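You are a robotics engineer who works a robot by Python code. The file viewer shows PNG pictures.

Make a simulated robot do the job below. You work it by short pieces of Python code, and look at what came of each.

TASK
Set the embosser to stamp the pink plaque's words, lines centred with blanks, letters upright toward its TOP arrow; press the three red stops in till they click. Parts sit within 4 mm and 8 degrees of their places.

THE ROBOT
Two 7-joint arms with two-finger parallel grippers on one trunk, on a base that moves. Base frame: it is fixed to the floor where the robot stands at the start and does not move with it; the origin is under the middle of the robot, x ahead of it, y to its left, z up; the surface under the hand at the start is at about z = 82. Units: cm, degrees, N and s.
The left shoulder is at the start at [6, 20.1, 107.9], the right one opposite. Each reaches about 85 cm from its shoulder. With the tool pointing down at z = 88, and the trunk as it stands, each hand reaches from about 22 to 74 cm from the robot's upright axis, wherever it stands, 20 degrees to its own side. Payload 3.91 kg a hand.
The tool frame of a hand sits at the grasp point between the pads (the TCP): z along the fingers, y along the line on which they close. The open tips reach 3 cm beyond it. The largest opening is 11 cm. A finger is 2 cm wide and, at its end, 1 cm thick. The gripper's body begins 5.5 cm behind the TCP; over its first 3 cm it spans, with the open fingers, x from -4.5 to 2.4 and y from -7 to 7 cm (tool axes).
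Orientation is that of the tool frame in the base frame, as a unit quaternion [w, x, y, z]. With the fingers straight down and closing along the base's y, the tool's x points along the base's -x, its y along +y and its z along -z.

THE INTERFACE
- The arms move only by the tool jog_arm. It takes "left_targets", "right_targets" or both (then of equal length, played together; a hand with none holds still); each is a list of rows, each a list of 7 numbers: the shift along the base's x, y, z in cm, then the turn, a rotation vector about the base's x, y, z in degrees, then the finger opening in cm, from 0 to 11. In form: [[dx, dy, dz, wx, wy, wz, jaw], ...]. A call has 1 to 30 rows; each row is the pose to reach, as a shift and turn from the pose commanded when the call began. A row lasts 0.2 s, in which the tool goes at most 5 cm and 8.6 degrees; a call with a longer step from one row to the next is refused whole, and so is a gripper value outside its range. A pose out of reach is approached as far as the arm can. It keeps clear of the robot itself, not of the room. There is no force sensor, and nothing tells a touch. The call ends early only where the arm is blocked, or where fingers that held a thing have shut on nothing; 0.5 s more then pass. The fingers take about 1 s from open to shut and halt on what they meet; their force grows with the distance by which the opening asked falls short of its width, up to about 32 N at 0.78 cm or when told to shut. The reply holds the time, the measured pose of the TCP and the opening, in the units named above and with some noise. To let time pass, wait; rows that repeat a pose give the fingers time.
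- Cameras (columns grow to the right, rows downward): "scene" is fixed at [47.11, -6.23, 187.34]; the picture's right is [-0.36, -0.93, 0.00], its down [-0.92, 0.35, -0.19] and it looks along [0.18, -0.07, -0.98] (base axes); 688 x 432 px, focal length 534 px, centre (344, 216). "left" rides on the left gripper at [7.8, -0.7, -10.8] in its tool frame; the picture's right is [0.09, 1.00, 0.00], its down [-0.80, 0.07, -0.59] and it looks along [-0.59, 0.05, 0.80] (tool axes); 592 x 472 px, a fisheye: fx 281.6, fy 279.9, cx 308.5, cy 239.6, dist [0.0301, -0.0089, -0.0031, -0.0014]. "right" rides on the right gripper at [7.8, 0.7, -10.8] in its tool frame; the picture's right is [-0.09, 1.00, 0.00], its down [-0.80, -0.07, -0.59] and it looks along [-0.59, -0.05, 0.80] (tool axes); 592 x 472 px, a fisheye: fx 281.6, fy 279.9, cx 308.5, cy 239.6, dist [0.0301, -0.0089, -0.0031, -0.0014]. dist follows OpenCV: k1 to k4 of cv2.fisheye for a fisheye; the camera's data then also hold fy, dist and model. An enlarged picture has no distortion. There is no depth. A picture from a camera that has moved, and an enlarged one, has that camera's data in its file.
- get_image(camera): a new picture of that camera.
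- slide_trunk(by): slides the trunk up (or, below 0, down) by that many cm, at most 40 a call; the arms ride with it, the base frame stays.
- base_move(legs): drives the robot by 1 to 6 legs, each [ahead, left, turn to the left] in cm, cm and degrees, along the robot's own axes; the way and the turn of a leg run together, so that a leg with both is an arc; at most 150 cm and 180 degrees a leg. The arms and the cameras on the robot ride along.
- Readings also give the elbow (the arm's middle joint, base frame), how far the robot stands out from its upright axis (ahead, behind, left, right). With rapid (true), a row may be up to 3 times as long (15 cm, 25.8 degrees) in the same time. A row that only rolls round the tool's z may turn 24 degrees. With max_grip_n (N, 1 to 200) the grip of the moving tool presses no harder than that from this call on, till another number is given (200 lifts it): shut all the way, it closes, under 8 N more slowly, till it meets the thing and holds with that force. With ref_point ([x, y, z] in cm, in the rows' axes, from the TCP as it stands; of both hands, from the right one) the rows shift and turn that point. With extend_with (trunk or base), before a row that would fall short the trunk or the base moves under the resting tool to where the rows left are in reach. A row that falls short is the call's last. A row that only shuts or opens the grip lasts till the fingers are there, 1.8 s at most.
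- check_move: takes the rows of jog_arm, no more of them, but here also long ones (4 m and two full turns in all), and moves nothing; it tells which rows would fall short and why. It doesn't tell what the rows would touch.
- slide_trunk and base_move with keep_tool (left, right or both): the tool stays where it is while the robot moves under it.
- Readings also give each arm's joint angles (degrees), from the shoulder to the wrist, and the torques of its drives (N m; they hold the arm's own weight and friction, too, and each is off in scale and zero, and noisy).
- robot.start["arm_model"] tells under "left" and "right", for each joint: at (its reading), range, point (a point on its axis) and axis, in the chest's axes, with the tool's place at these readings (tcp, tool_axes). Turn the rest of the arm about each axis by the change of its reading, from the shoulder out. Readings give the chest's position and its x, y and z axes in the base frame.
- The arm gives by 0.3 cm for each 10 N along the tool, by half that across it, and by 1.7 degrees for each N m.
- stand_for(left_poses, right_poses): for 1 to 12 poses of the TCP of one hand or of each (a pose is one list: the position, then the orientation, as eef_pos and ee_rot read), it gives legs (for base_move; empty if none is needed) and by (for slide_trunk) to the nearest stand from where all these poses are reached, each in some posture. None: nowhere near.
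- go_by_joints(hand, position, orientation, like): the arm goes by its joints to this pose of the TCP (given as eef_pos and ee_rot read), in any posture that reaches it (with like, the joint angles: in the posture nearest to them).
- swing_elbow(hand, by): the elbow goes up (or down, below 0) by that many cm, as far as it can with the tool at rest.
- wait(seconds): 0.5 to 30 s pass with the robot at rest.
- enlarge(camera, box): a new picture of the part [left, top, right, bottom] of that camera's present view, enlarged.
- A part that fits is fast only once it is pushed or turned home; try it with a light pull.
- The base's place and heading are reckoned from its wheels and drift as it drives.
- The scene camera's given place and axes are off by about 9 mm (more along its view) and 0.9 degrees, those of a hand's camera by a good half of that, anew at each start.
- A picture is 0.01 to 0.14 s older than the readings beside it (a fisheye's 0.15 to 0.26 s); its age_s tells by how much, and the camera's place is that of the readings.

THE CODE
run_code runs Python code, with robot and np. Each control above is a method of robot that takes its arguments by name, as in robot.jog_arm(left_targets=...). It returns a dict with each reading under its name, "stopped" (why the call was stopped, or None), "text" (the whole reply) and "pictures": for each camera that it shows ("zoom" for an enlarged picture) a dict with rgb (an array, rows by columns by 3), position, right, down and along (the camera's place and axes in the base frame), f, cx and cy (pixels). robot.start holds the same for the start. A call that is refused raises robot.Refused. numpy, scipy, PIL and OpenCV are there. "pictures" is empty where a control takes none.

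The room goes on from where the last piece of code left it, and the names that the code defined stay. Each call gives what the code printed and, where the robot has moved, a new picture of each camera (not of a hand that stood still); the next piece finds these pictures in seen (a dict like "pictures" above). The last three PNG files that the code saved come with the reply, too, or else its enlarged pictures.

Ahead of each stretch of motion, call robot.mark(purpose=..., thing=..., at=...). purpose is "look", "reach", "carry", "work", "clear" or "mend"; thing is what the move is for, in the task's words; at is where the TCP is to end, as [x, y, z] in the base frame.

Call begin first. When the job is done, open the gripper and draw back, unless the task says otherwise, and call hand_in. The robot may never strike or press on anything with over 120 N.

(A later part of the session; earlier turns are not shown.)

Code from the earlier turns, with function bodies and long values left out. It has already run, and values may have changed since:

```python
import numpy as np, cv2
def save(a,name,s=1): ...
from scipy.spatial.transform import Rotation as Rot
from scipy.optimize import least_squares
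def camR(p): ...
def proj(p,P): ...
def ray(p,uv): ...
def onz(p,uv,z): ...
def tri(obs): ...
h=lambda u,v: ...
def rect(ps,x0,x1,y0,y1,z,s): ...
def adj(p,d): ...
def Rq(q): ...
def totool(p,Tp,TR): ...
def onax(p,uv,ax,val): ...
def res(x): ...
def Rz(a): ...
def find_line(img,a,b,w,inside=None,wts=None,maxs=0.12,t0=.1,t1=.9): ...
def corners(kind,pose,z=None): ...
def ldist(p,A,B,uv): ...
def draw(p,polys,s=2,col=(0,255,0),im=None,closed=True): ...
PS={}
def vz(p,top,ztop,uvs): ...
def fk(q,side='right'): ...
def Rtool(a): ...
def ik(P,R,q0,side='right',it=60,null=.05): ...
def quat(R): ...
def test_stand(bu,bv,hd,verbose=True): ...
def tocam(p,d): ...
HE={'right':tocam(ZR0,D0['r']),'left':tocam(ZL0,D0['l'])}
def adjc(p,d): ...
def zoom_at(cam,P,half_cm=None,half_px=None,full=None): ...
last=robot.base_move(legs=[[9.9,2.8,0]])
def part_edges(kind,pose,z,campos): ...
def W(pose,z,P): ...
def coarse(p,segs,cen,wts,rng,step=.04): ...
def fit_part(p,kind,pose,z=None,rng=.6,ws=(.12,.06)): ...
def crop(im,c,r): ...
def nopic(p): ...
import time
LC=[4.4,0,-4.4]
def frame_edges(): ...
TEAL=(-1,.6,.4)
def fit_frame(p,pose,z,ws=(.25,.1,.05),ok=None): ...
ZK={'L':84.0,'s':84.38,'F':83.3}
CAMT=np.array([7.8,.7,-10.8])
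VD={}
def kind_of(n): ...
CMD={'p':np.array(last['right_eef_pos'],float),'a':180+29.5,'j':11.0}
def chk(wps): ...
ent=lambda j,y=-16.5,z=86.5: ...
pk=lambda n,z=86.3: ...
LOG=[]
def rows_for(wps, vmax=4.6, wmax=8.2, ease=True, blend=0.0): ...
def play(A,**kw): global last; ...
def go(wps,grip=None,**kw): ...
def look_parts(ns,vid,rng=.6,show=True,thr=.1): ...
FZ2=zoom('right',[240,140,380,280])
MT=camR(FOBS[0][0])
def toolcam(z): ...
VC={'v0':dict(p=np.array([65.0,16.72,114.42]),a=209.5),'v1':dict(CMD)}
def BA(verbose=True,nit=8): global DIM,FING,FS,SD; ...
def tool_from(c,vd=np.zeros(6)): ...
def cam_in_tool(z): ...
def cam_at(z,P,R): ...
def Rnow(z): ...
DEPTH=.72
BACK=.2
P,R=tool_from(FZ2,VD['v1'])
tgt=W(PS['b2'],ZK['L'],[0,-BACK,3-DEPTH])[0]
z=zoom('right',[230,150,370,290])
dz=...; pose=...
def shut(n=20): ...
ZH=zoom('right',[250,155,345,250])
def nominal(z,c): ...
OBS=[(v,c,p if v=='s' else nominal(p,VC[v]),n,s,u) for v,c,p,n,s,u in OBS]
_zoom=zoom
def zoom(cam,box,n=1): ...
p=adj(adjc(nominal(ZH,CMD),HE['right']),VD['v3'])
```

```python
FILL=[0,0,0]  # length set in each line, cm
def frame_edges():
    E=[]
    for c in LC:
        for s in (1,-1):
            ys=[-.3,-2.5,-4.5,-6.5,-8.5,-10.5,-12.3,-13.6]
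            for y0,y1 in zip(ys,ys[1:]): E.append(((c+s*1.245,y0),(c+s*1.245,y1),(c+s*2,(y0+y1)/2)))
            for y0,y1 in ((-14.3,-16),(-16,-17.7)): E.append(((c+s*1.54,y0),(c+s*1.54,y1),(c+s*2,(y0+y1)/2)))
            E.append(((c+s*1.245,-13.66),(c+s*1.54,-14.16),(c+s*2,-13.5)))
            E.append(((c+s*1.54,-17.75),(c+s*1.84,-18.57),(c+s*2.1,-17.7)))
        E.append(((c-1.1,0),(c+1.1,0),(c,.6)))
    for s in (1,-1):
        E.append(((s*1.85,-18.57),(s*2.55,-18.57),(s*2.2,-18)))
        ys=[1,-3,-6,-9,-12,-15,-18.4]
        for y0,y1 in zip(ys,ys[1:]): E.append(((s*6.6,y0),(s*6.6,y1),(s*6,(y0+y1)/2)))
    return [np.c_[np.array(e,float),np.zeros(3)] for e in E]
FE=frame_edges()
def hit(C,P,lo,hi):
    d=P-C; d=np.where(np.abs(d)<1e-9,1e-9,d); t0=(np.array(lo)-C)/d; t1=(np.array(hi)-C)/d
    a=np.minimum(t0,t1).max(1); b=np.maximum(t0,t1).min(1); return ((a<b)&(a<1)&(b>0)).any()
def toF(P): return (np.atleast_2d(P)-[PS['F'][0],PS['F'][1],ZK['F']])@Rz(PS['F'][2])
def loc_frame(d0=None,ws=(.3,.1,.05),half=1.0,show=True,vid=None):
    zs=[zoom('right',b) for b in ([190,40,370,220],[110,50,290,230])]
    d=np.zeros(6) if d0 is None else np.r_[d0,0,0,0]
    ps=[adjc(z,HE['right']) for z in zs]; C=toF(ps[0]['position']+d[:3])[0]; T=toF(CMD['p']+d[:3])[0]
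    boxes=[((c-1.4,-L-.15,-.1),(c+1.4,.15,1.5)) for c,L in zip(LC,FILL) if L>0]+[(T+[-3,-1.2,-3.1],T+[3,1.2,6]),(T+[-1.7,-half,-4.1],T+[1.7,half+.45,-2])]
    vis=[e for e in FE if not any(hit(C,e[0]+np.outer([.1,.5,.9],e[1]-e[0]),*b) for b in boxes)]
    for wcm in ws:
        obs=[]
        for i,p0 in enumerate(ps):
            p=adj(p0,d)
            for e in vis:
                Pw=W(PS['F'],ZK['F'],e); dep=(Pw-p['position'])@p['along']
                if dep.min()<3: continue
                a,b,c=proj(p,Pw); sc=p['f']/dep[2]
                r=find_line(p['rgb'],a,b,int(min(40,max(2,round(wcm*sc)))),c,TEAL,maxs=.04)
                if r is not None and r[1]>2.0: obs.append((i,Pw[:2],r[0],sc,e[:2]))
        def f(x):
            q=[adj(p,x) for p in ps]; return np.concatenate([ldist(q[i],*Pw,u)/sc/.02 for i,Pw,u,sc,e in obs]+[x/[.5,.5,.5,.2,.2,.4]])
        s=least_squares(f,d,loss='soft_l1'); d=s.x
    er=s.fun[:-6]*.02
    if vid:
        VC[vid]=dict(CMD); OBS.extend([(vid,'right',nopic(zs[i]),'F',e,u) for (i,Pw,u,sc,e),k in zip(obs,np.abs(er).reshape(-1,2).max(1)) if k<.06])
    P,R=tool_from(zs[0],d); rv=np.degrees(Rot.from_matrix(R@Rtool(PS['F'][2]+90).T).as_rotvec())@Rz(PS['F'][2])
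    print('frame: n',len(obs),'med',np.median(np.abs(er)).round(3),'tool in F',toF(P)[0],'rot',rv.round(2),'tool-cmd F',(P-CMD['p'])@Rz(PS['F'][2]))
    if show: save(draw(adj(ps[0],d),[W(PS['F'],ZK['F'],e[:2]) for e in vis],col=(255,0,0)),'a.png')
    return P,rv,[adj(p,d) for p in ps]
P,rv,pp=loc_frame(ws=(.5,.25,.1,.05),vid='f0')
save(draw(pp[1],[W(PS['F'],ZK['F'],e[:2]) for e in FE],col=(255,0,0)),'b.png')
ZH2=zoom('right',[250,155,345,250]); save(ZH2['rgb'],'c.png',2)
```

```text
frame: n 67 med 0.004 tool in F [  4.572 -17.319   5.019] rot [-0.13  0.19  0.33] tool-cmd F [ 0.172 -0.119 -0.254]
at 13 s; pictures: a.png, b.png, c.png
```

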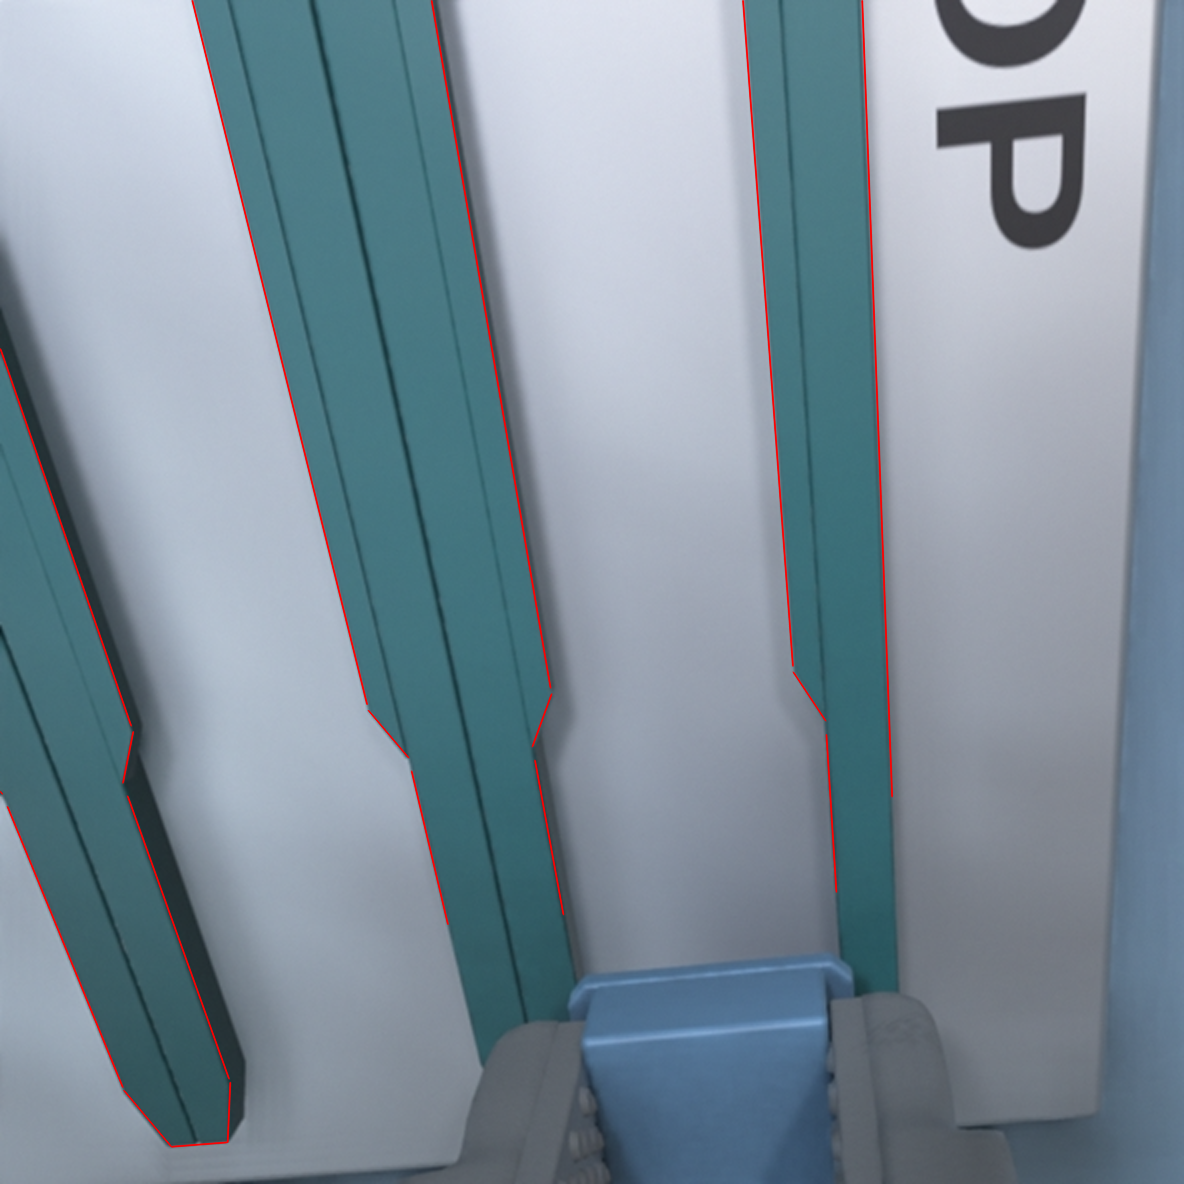

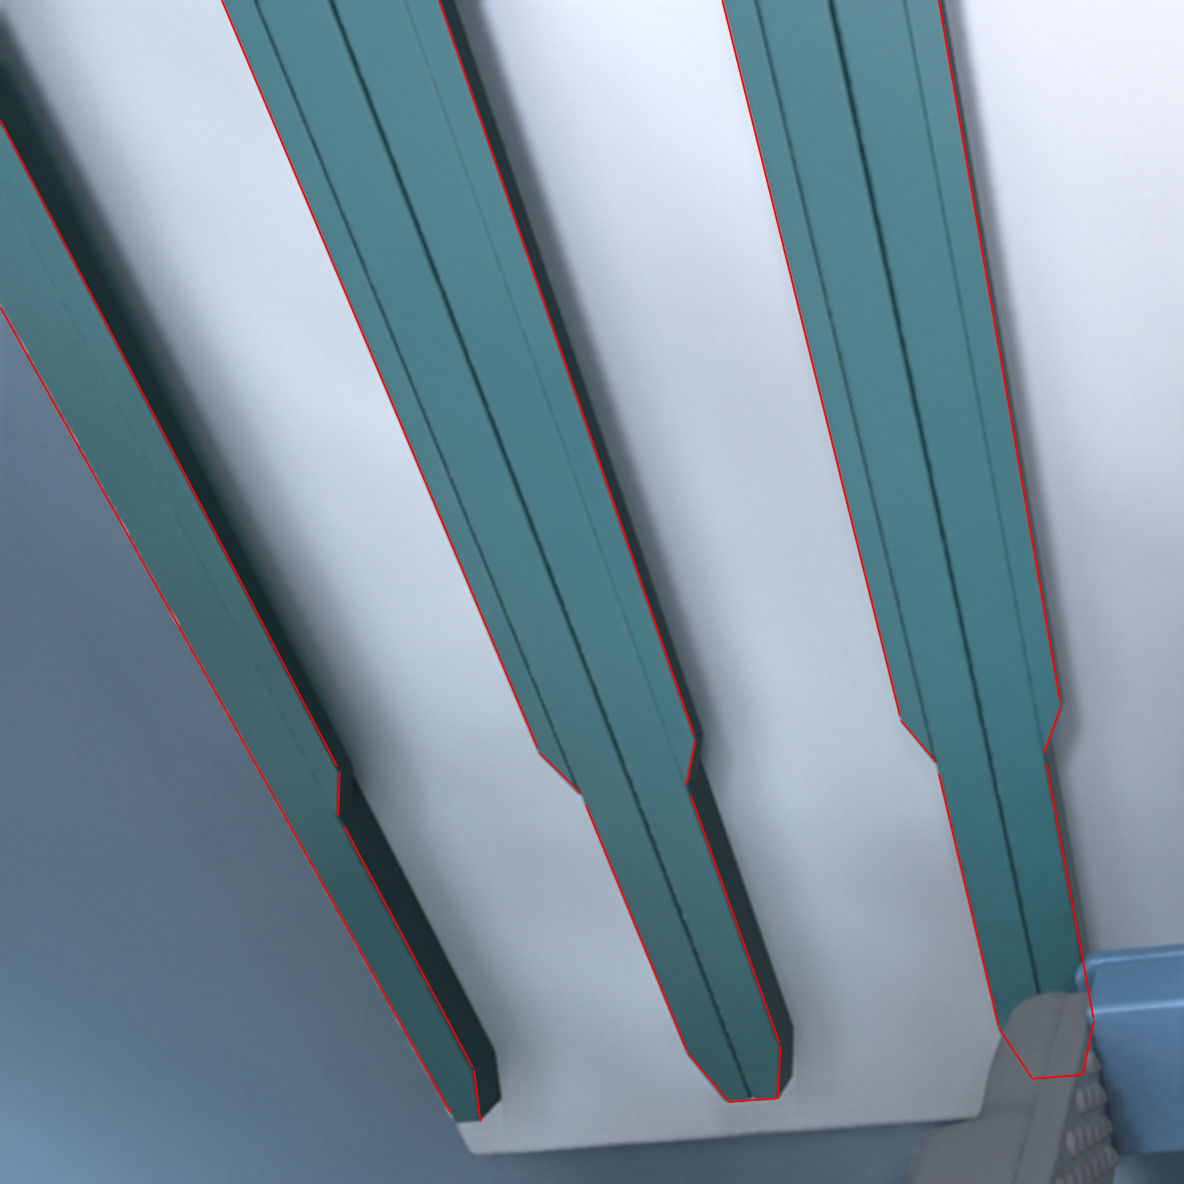

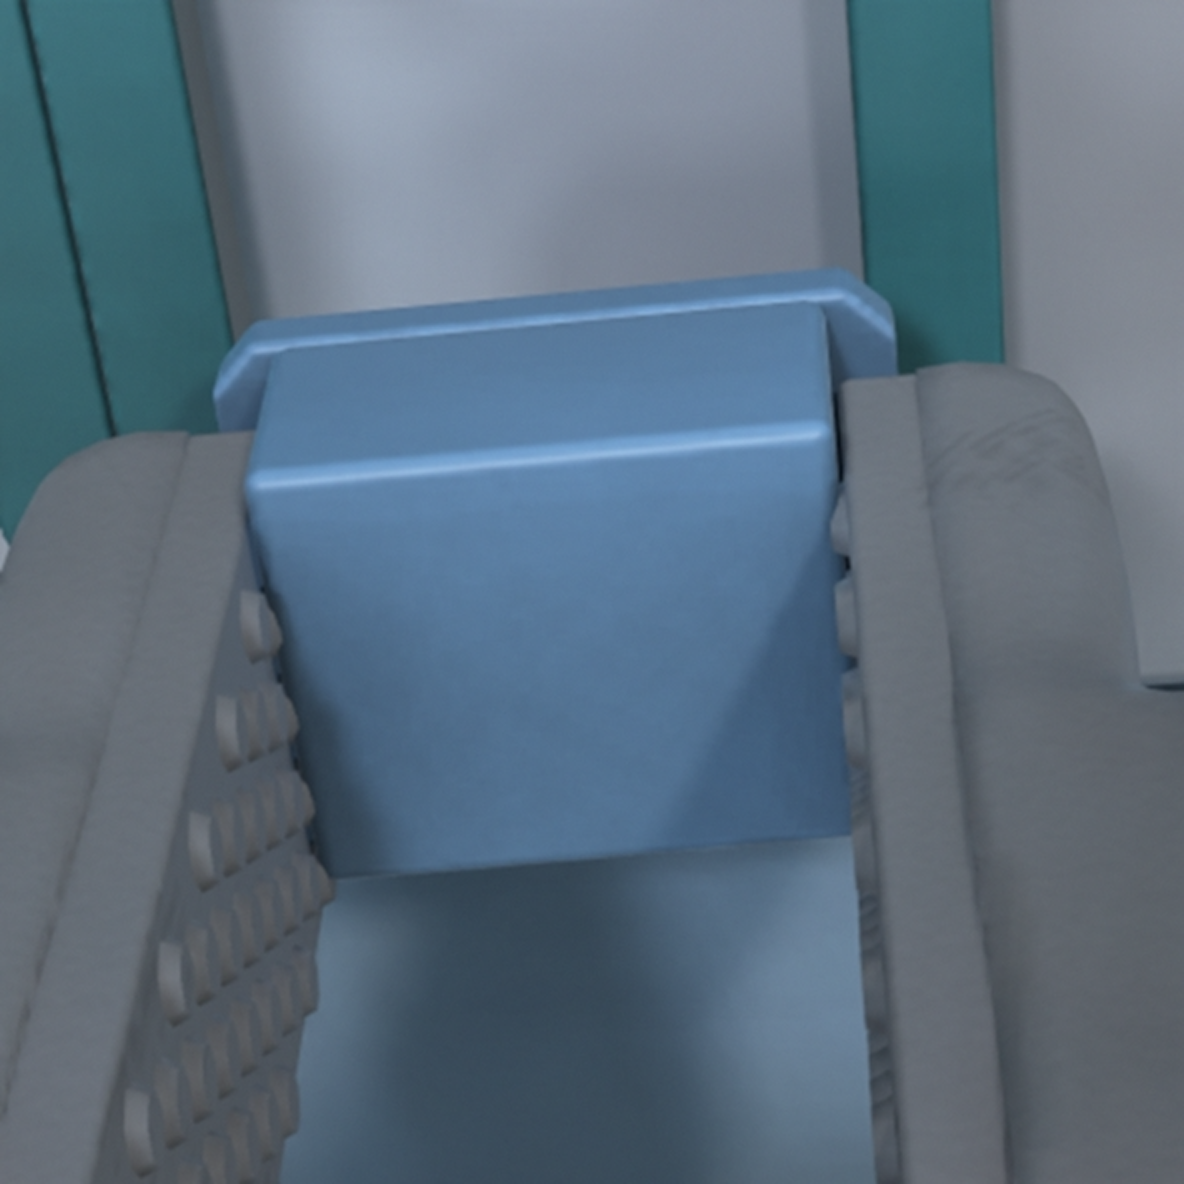

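```python
print('rail',vz(pp[1],(474,1070),ZK['F'],[(495,1051)]),vz(pp[1],(480,1120),ZK['F'],[(501,1099)]),vz(pp[0],(231,1083),ZK['F'],[(245,1060)]),vz(pp[0],(229,1142),ZK['F'],[(244,1117)]),'lip',vz(pp[1],(340,771),ZK['F'],[(351,766)]))
t=cam_in_tool(ZH2)
mp=np.array([[1,1.2,0],[1,-1.2,0],[-1,-1.2,0],[-1,1.2,0],[1,1.2,1.2],[1,-1.2,1.2],[1,1.3,1.5],[1,-1.3,1.5]]); mp[:,:2]-=np.sign(mp[:,:2])*.012
uv=np.array([h(*q) for q in [(832,422),(245,476),(331,880),(856,835),(822,301),(276,352),(841,267),(255,322)]])
s=least_squares(lambda x:np.r_[(proj(t,Rot.from_rotvec(np.radians(x[3:])).apply(mp)+x[:3])-uv).ravel(),x[3:]/.5],[.2,0,2.3,0,0,0]); print(s.x,s.fun)
print(onax(t,[h(896,350),h(214,405),h(840,290),h(251,347),h(893,335)],2,s.x[2]+1.22))
BA()
```

```text
rail [(np.float64(-0.57), np.float64(0.5))] [(np.float64(-0.6), np.float64(0.3))] [(np.float64(-0.59), np.float64(0.4))] [(np.float64(-0.62), np.float64(0.1))] lip [(np.float64(-0.22), np.float64(0.2))]
[ 0.149 -0.01   2.224  0.238  0.331 -0.132] [-1.     0.676  0.8   -0.097 -2.576 -0.096  3.56  -0.324 -1.28  -0.59  -0.675 -1.164 -0.633  1.188  1.85   0.379  0.476  0.662 -0.263]
[[ 0.873  1.487  3.444]
 [ 0.893 -1.52   3.444]
 [ 1.174  1.262  3.444]
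 [ 1.149 -1.311  3.444]
 [ 0.945  1.478  3.444]]
it 3 rms 0.55 scene [ 0.293  0.806  1.071  1.167  1.145 -0.175] HE [0.548 0.144 0.887 0.131 0.354 0.32 ] [0.023 0.024 0.038 0.073 0.077 0.075]
z [83.639 84.026 83.194] [0.059 0.06  0.087] dims [0.999 0.965 3.    1.195 0.989 1.18  0.982 1.182 1.973 1.492 0.589] F [ 56.335 -22.411 -17.161]
v0 [-0.159 -0.212  0.046 -0.024  0.085 -0.081] tool-cmd [-0.171 -0.226  0.035] [-0.074  0.097 -0.109]
v1 [ 0.037  0.035 -0.019  0.144  0.01  -0.107] tool-cmd [ 0.026  0.052 -0.033] [ 0.215  0.06  -0.143]
v2 [ 0.116  0.148  0.066 -0.018 -0.013 -0.15 ] tool-cmd [0.104 0.132 0.068] [ 0.091  0.071 -0.296]
v3 [ 0.058  0.113 -0.075  0.042 -0.041  0.098] tool-cmd [ 0.075  0.129 -0.076] [ 0.067 -0.013  0.055]
f0 [ 0.003 -0.038 -0.005 -0.036  0.053  0.302] tool-cmd [ 0.028 -0.062  0.002] [0.046 0.124 0.197]
at 13 s; pictures: none, as the robot has not moved
```

```python
def Fw(x,y,z): return W(PS['F'],ZK['F'],[x,y,z])[0]
P,rv,pp=loc_frame(show=False)
off=CMD['p']-P; aa=CMD['a']-rv[2]
zf=3.09
go([(Fw(4.41,-18.7,4.0)+off,aa,0),(Fw(4.41,-18.7,zf+.05)+off,aa,0),(Fw(4.41,-17.5,zf)+off,aa,0),(Fw(4.41,-15.8,zf)+off,aa,0)],vmax=1.2,blend=.3)
P,rv,pp=loc_frame(vid='f1')
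```

```text
frame: n 67 med 0.004 tool in F [  4.57  -17.318   5.021] rot [-0.1   0.18  0.32] tool-cmd F [ 0.057 -0.042  0.014]
t 15.0 cmd [ 55.84 -38.75  86.27] 72.6 err [-0.26 -0.56  0.71] [-0.5  0.2  0. ] gap 2.32 q [ 82  33 -22  82  19  48  29]
frame: n 50 med 0.004 tool in F [  4.32  -15.801   3.707] rot [-0.48  0.26 -0.17] tool-cmd F [-0.033 -0.043  0.631]
at 15 s; pictures: scene, right, a.png
```

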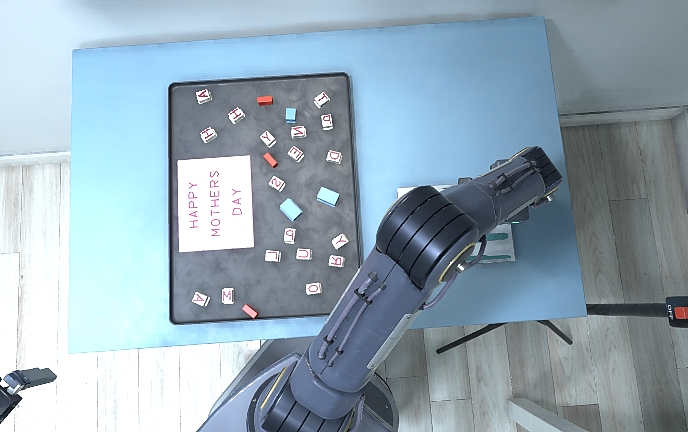

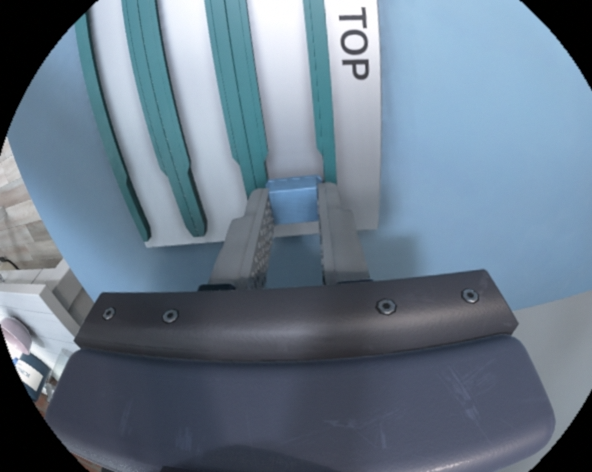

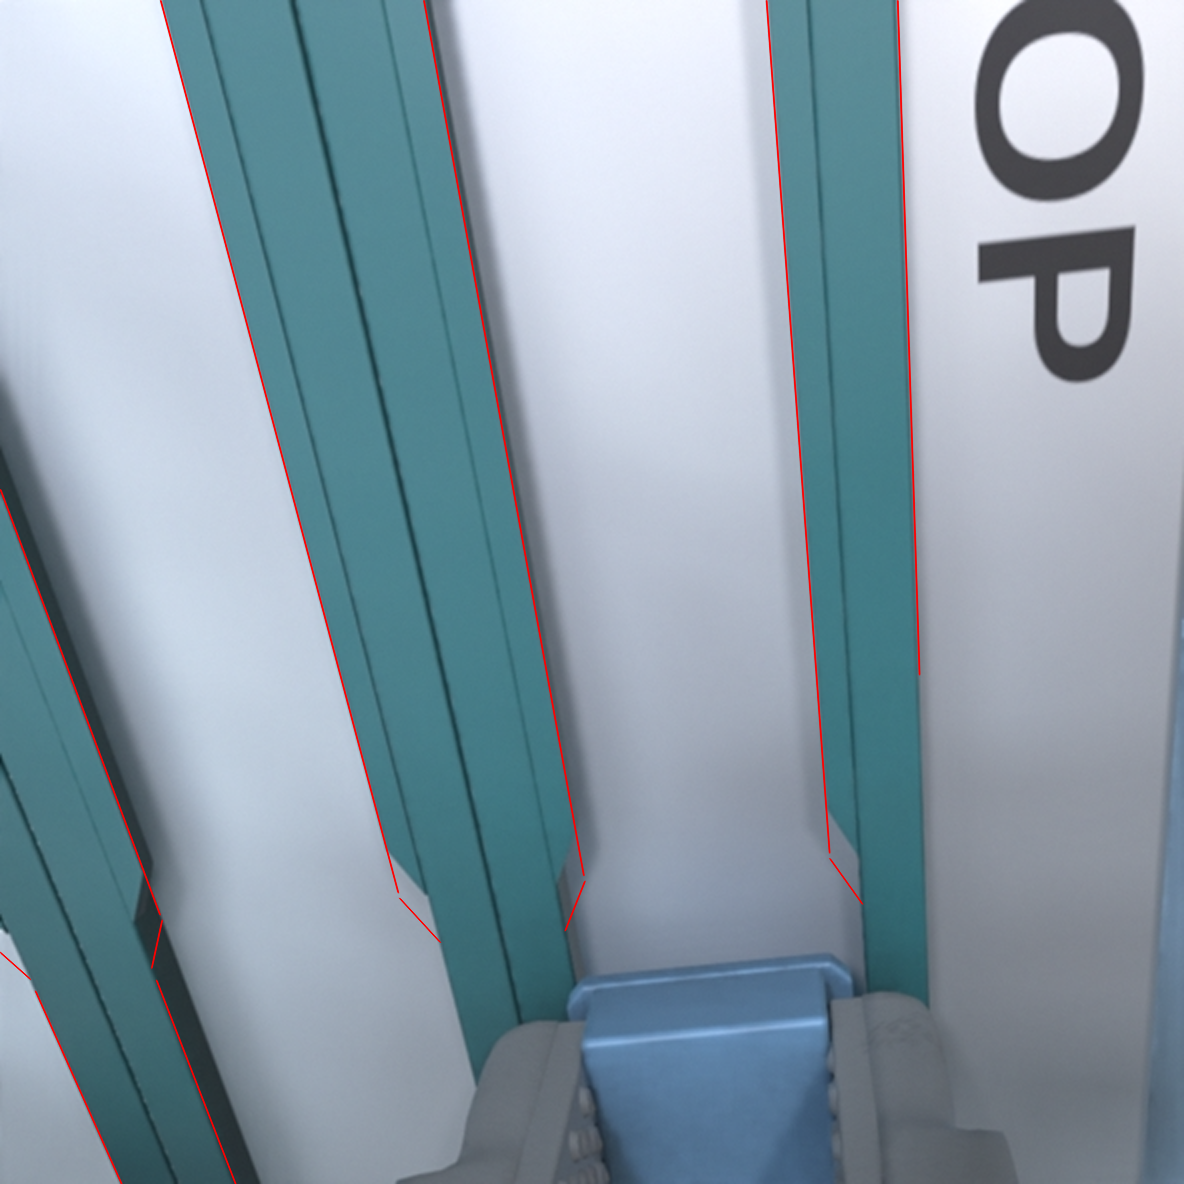

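```python
OBS=[o for o in OBS if o[0]!='f1']
print(last['right_joint torques'])
robot.mark(purpose='mend',thing='small blank that rests on the rail',at=[float(v) for v in Fw(4.4,-19.1,3.1)])
go([(CMD['p']+[0,0,1.0]+(Fw(0,-.5,0)-Fw(0,0,0)),aa,0),(Fw(4.41,-19.1,4.2)+off,aa,0)],vmax=1.5)
P,rv,pp=loc_frame(vid='f1'); print(last['right_joint torques'])
```

```text
[-1.61, -10.07, 0.85, -0.18, 0.42, 0.8, 0.07]
t 16.4 cmd [ 54.87 -41.9   87.38] 72.6 err [-0.17 -0.23  0.12] [0.2 0.1 0. ] gap 2.32 q [ 85  35 -21  76  20  52  27]
frame: n 61 med 0.004 tool in F [  4.383 -18.898   4.286] rot [-0.14  0.13 -0.18] tool-cmd F [0.03  0.16  0.101]
[0.38, -16.58, -1.69, -4.89, 0.04, 0.12, 0.05]
at 16 s; pictures: scene, right, a.png
```

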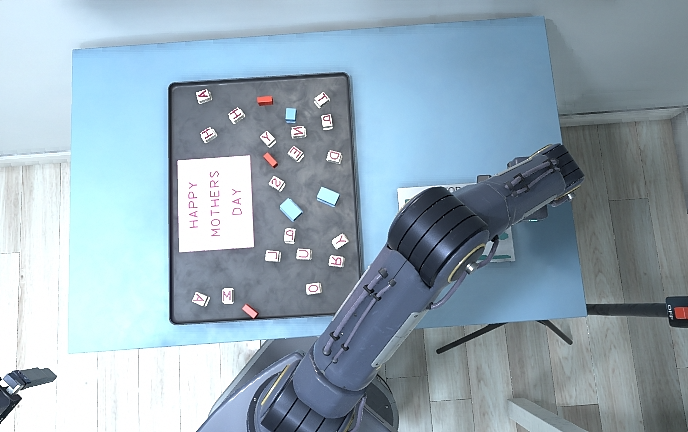

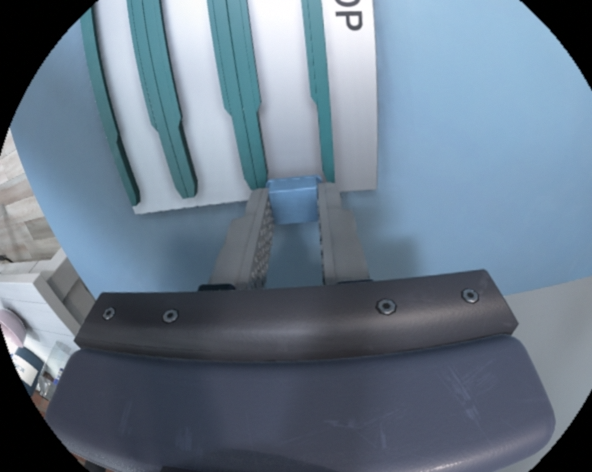

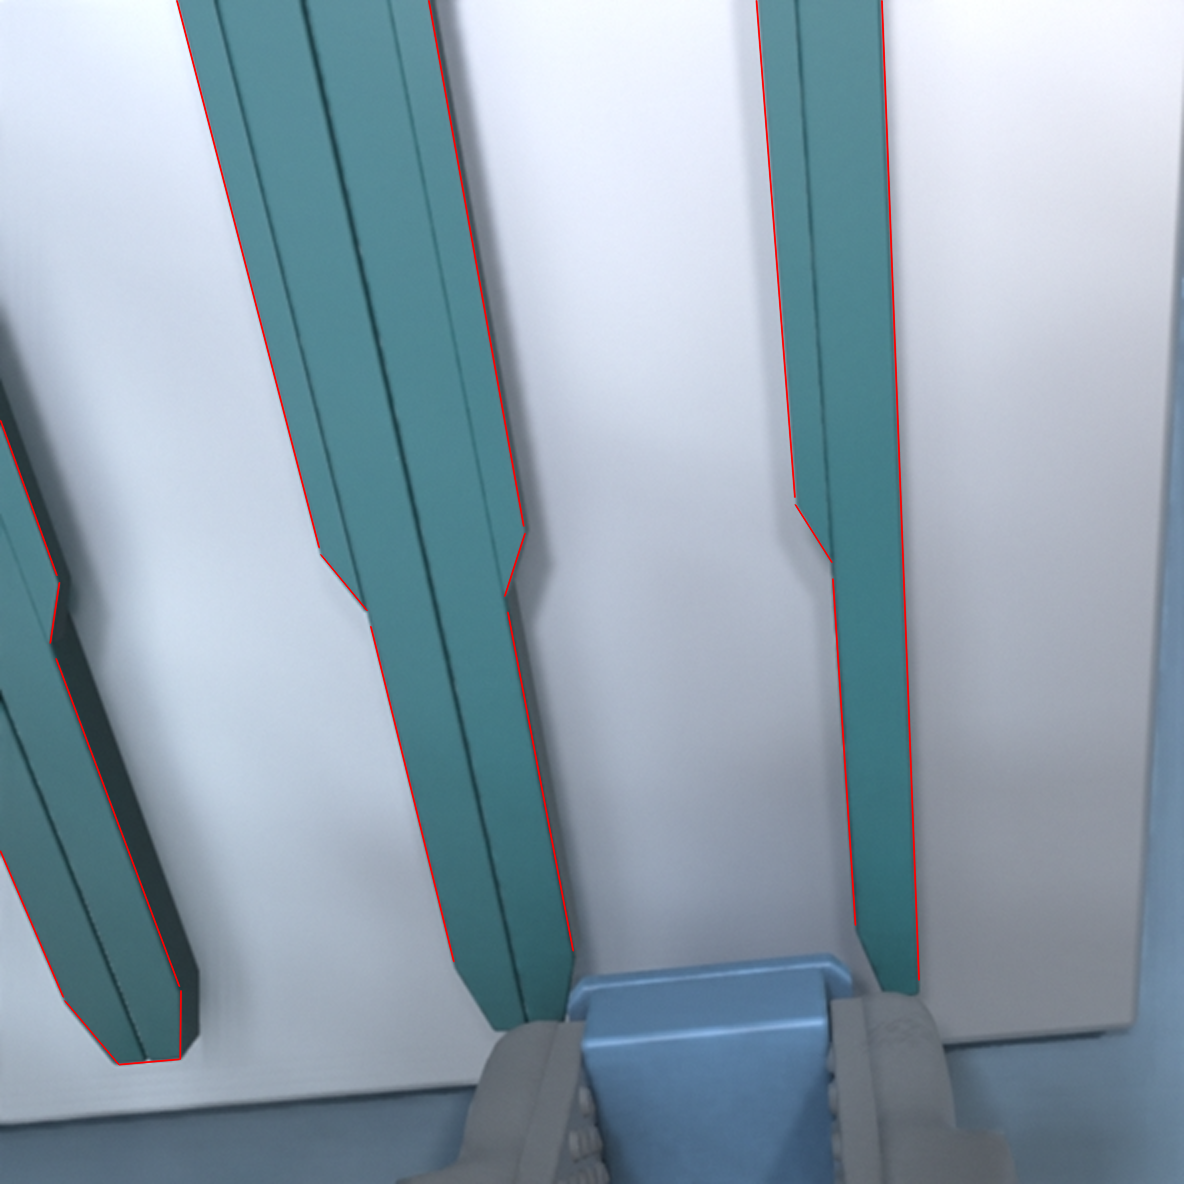

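```python
aa=72.75
go([(Fw(4.39,-19.45,3.03),aa,0)],vmax=1.5)
P,rv,pp=loc_frame(); print(last['right_joint torques'])
```

```text
t 17.2 cmd [ 54.79 -42.29  86.22] 72.8 err [-0.19 -0.21  0.13] [ 0.2  0.1 -0.2] gap 2.32 q [ 86  37 -21  75  20  52  26]
frame: n 56 med 0.004 tool in F [  4.46  -19.419   3.373] rot [-0.14  0.13 -0.18] tool-cmd F [0.07  0.031 0.343]
[0.72, -17.91, -1.56, -4.71, 0.1, -0.12, -0.02]
at 17 s; pictures: scene, right, a.png
```

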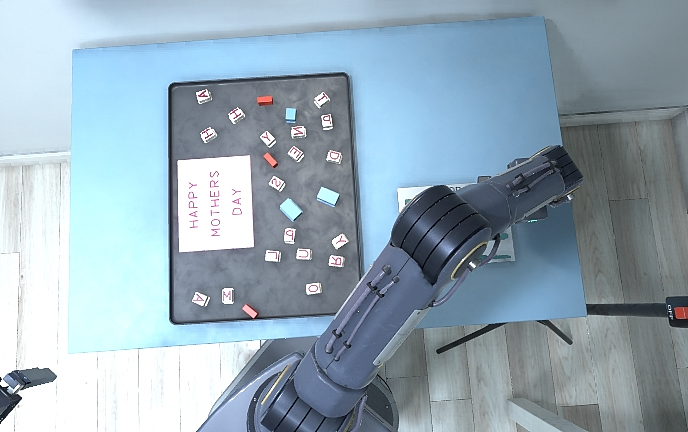

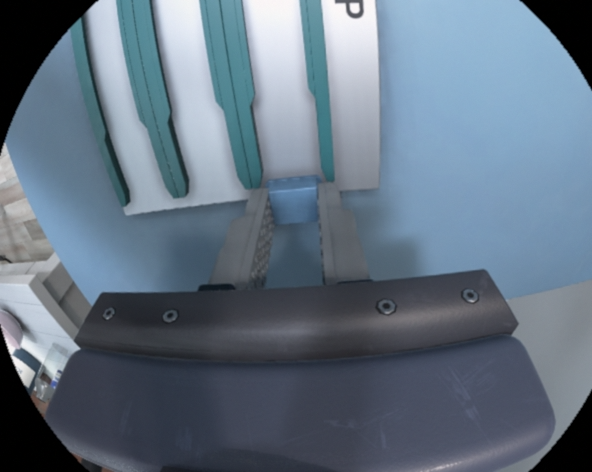

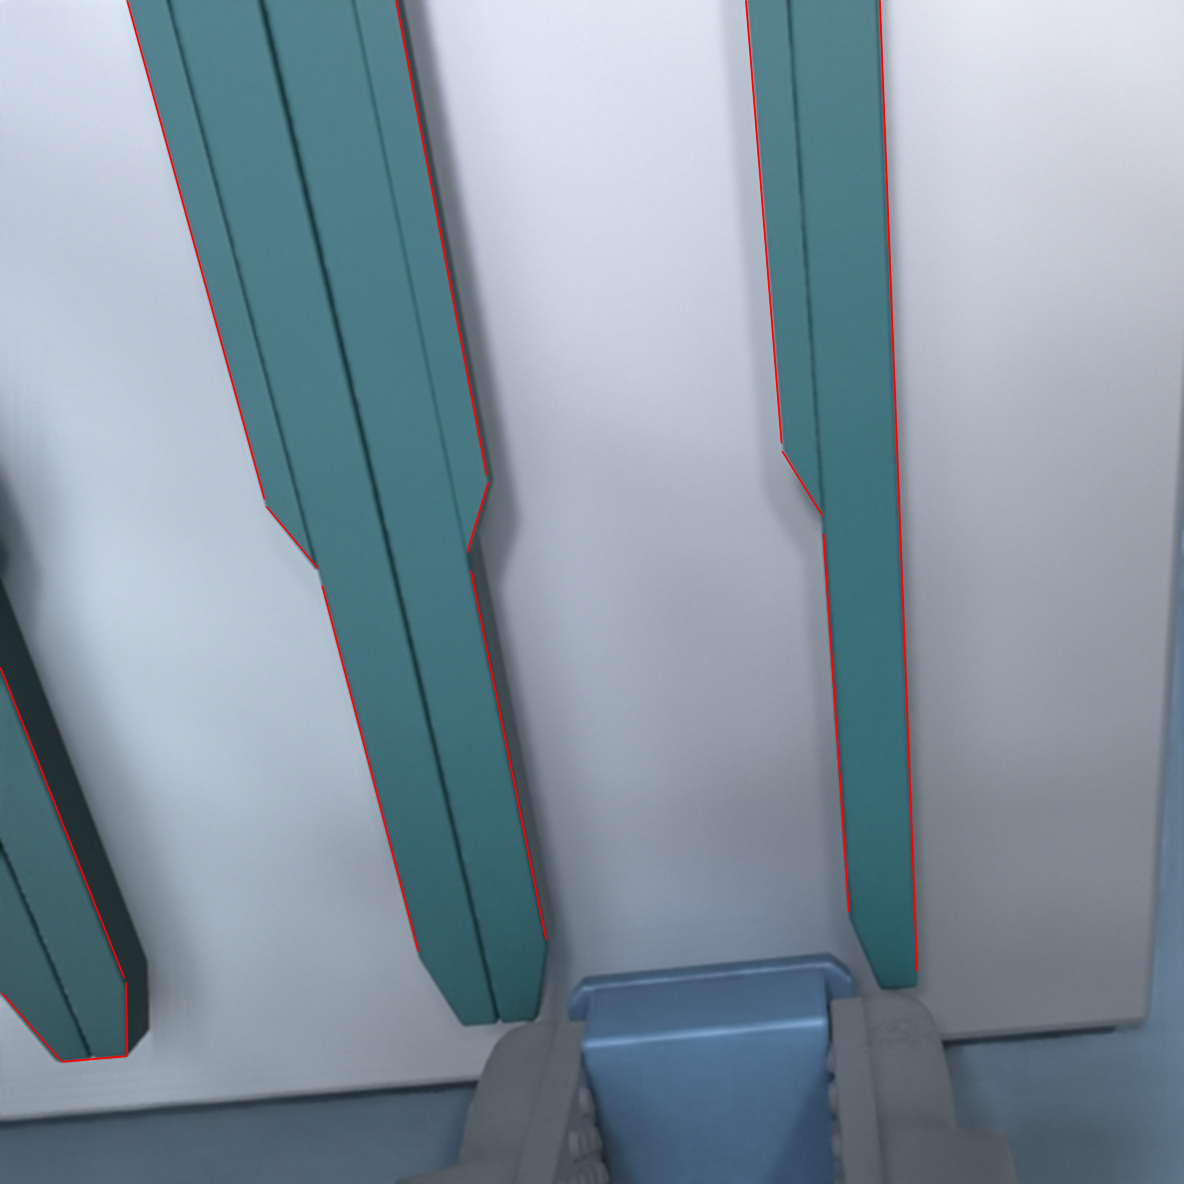

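```python
P,rv,pp=loc_frame(show=False); print(pp[0]['age_s'])
time.sleep(.5)
P,rv,pp=loc_frame(show=False); print(pp[0]['age_s'])
r=robot.get_image(camera='right'); z=r['pictures']['right']; print(z['position']-Rnow(z)@CAMT-CMD['p'])
print(last['text'])
for c,e,er,q in LOG:
    p,R,_,_=fk(q); Rb=np.array(last['chest axes']).T; print(c['p'],(Rb@p+[20.67,20.3,107.81]-c['p'])@Rz(PS['F'][2]),e@Rz(PS['F'][2]))
```

```text
frame: n 56 med 0.004 tool in F [  4.46  -19.42    3.372] rot [-0.12  0.13 -0.18] tool-cmd F [0.07  0.03  0.342]
0.222
frame: n 56 med 0.004 tool in F [  4.461 -19.421   3.37 ] rot [-0.12  0.15 -0.18] tool-cmd F [0.071 0.029 0.34 ]
0.222
[-0.088 -0.091  0.225]
time: 17.2
left_eef_pos: [50.6, 43.04, 113.69]
left_ee_rot: [0.0, -0.255, 0.967, 0.0]
left_finger_gap: 11.02
left_joint angles: [-35.3, 17.9, 1.4, 95.9, -16.7, 79.0, 41.7]
left_joint torques: [-4.72, -7.05, 2.05, -5.12, 0.04, -0.07, 0.04]
left_elbow: [20.41, 49.56, 139.96]
right_eef_pos: [54.6, -42.5, 86.35]
right_ee_rot: [-0.002, 0.806, 0.592, 0.0]
right_finger_gap: 2.32
right_joint angles: [85.9, 36.8, -20.8, 74.7, 20.4, 51.8, 26.2]
right_joint torques: [0.72, -17.91, -1.56, -4.71, 0.1, -0.12, -0.02]
right_elbow: [50.7, -18.28, 126.24]
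right joints allow a turn about the tool's z of: [160.0, -230.0]
trunk travel left (down, up): [-52.3, 6.7]
robot x, y, heading: [20.23, 20.2, 29.6]
stands out: [42.7, 28.7, 32.4, 77.2]
chest position: [20.53, 20.17, 107.84]
chest axes: [[0.8697, 0.4935, -0.0007], [-0.4935, 0.8697, 0.0014], [0.0013, -0.0009, 1.0]]
[63.7 12.3 91.5] [-0.242  0.007  0.151] [-0.125 -0.07   0.11 ]
[63.715 11.932 85.91 ] [-0.124 -0.008  0.047] [-0.05  -0.059 -0.04 ]
[63.715 11.932 85.91 ] [-0.199 -0.019  0.087] [-0.073 -0.087 -0.   ]
[ 55.55  -40.249  88.2  ] [-0.167  0.004  0.074] [-0.087 -0.227  0.19 ]
[ 55.845 -38.752  86.269] [-0.193 -0.417  0.729] [-0.088 -0.612  0.711]
[ 54.871 -41.905  87.379] [-0.149  0.028  0.157] [-0.097 -0.266  0.121]
[ 54.791 -42.29   86.224] [-0.139 -0.099  0.248] [-0.12  -0.257  0.126]
at 17 s; pictures: 158_zoom.png, 159_zoom.png, 160_zoom.png
```

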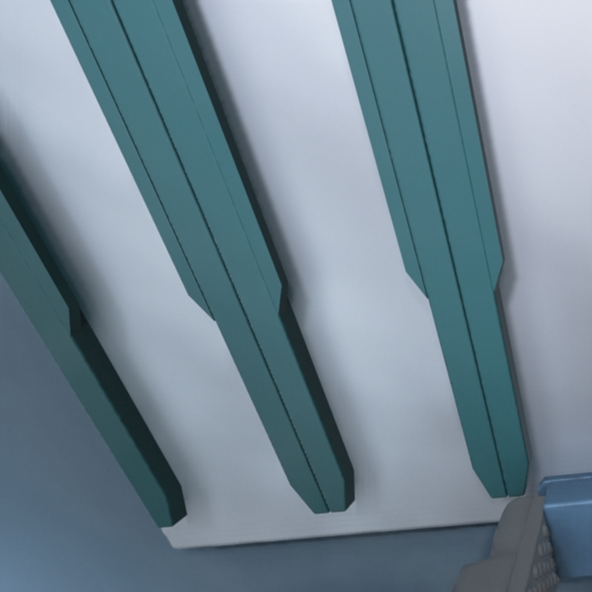

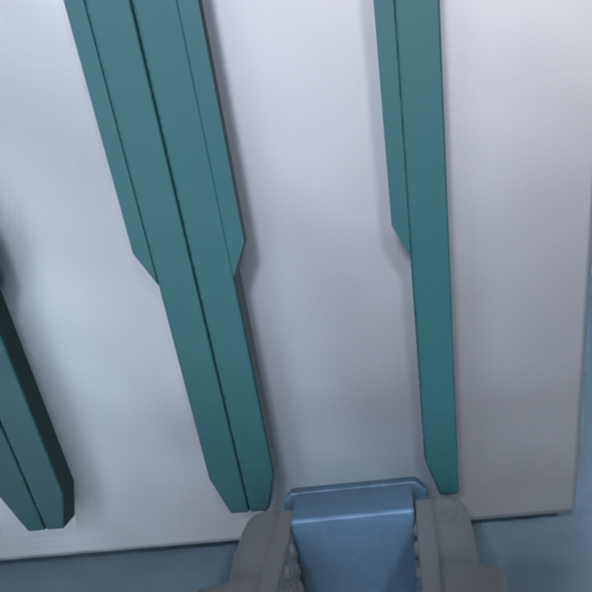

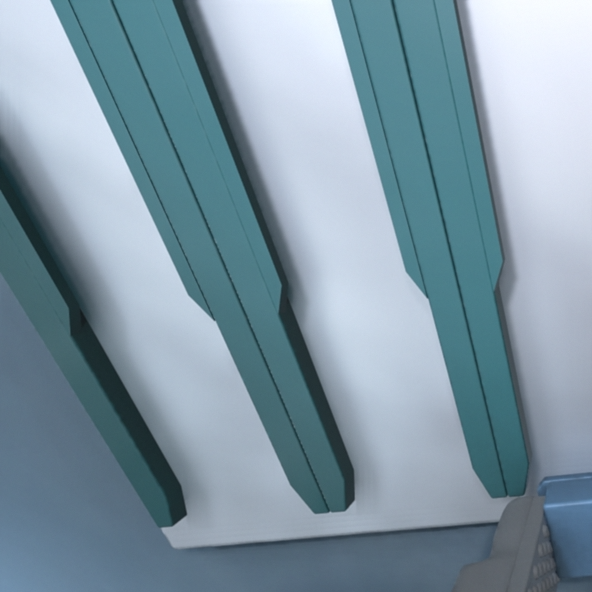

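```python
last=robot.wait(seconds=.5); print(last['time'],np.array(last['right_eef_pos'])-CMD['p'],last['right_joint angles'],last['right_joint torques'])
P,rv,pp=loc_frame()
```

```text
17.7 [-0.191 -0.22   0.126] [85.8, 36.8, -20.8, 74.8, 20.4, 51.7, 26.2] [0.37, -17.39, -1.4, -4.39, 0.0, 0.03, 0.01]
frame: n 54 med 0.004 tool in F [  4.469 -19.546   3.156] rot [-0.17  0.07 -0.18] tool-cmd F [ 0.079 -0.096  0.126]
at 18 s; pictures: scene, a.png
```

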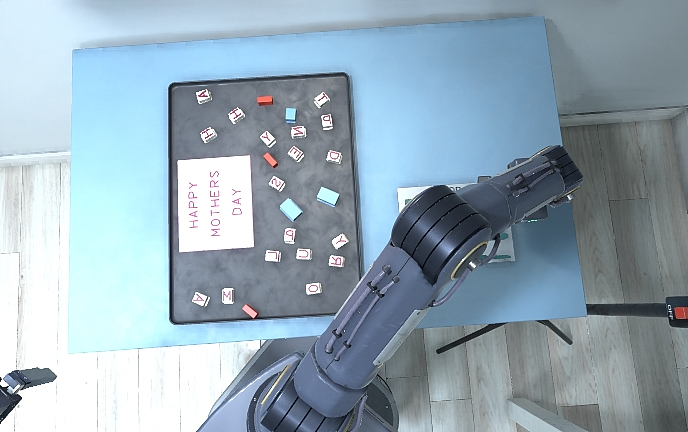

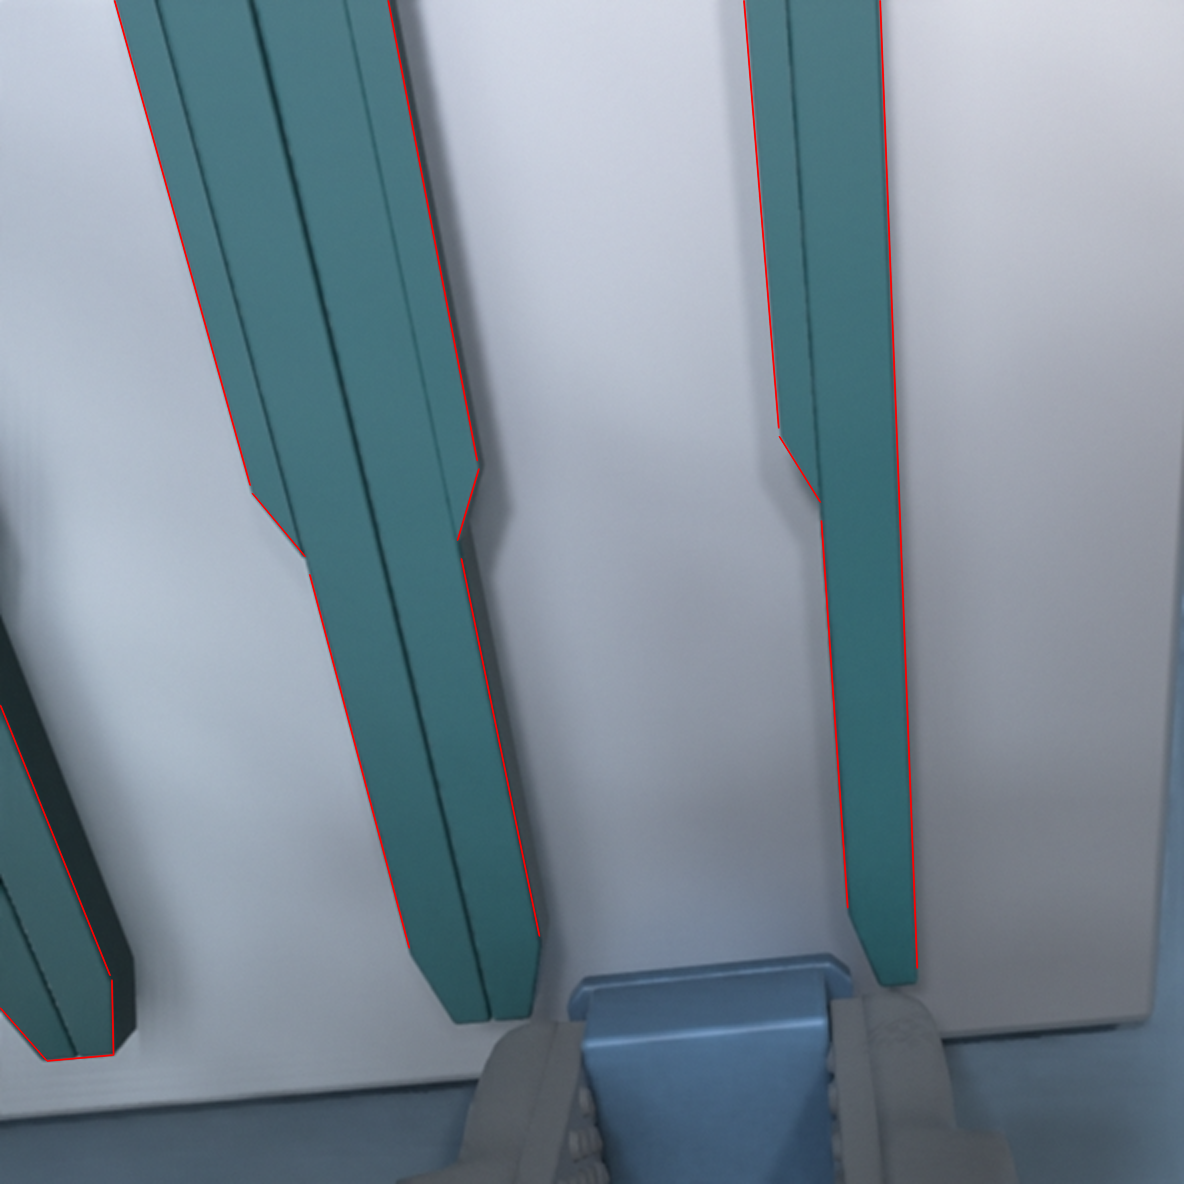

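```python
def go(wps,grip=None,settle=False,**kw):
    A=rows_for(wps,**kw)
    if settle:
        prev=A[-2] if len(A)>1 else np.r_[CMD['p'],CMD['a'],CMD['j']]
        d=A[-1]-prev; b=A[-1]-d*min(.1,.04/(np.linalg.norm(d[:3])+1e-6)); b[4]=A[-1,4]; A=np.vstack([A[:-1],b,A[-1]])
    return play(A,**({'max_grip_n':grip} if grip else {}))
robot.mark(purpose='carry',thing='small blank to the top line',at=[float(v) for v in Fw(4.4,-1.15,3.1)])
go([(Fw(4.33,-18.6,2.98),72.9,0),(Fw(4.33,-15.5,2.98),72.9,0)],vmax=1.5,settle=True)
P,rv,pp=loc_frame(); print(last['right_joint torques'])
```

```text
t 19.2 cmd [ 55.9  -38.5   86.17] 72.9 err [-0.18 -0.22  0.3 ] [-0.1  0.2 -0.1] gap 2.32 q [ 81  33 -22  84  19  47  28]
frame: n 19 med 0.005 tool in F [  4.396 -15.502   3.123] rot [-0.3   0.13 -1.29] tool-cmd F [ 0.066 -0.002  0.143]
[-1.53, -15.19, -0.19, -2.69, 0.27, 0.69, 0.12]
at 19 s; pictures: scene, right, a.png
```

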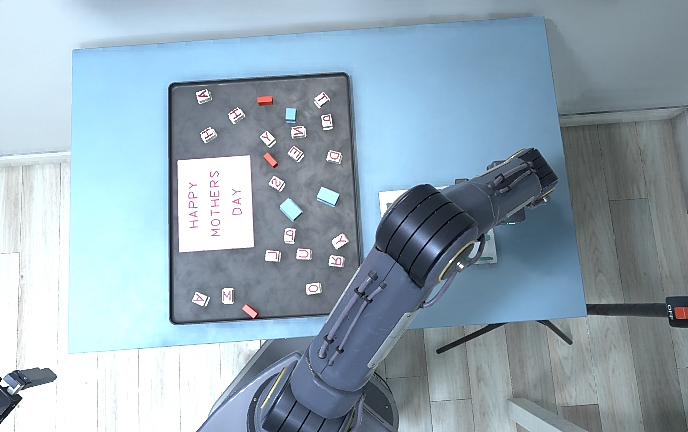

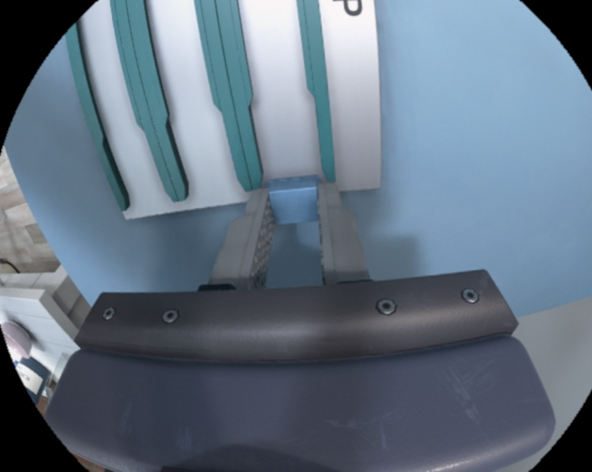

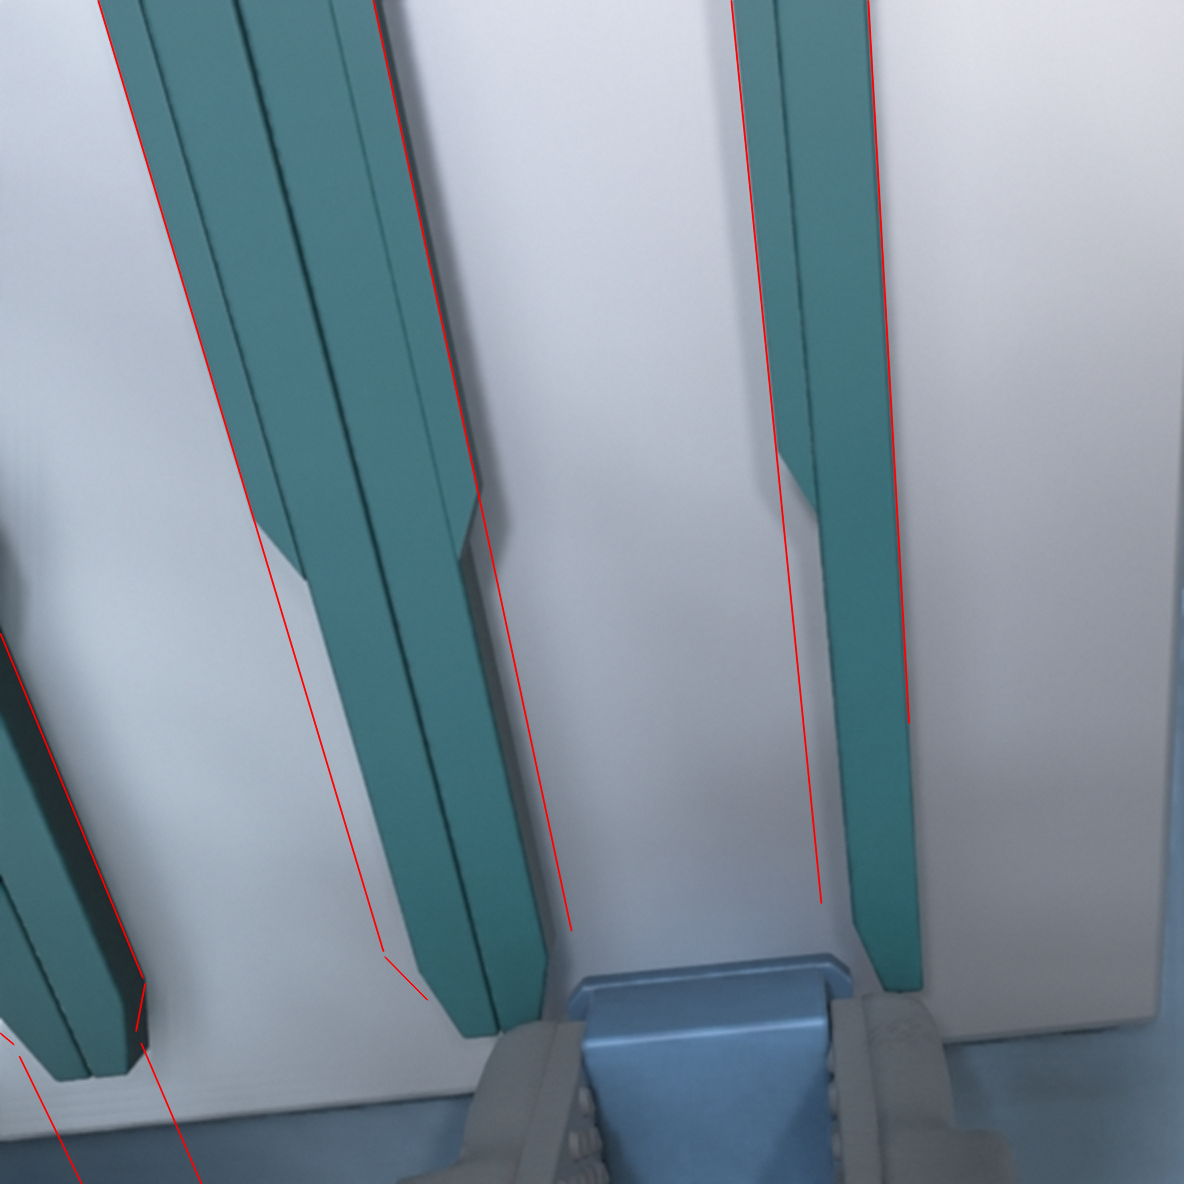

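```python
F_HOME=PS['F'].copy()
def setF(toolF,dyaw,off):
    # put the frame so that the tool (CMD+off) has the measured place in it
    a=PS['F'][2]+dyaw; T=CMD['p']+Rz(a)@off; o=T-Rz(a)@np.array(toolF); PS['F']=np.array([o[0],o[1],a])
setF([4.41,-19.45,3.12],1.2,[.07,-.15,.14])
P,rv,pp=loc_frame(); print(PS['F']-F_HOME)
z=zoom('right',[235,145,355,225]); save(z['rgb'],'b.png',2)
z=zoom('left',[0,150,120,330]); save(z['rgb'],'c.png',1)
```

```text
frame: n 56 med 0.004 tool in F [  4.397 -19.411   3.15 ] rot [-0.49  0.08 -1.26] tool-cmd F [ 0.057 -0.111  0.17 ]
[0.698 3.662 1.2  ]
at 19 s; pictures: a.png, b.png, c.png
```

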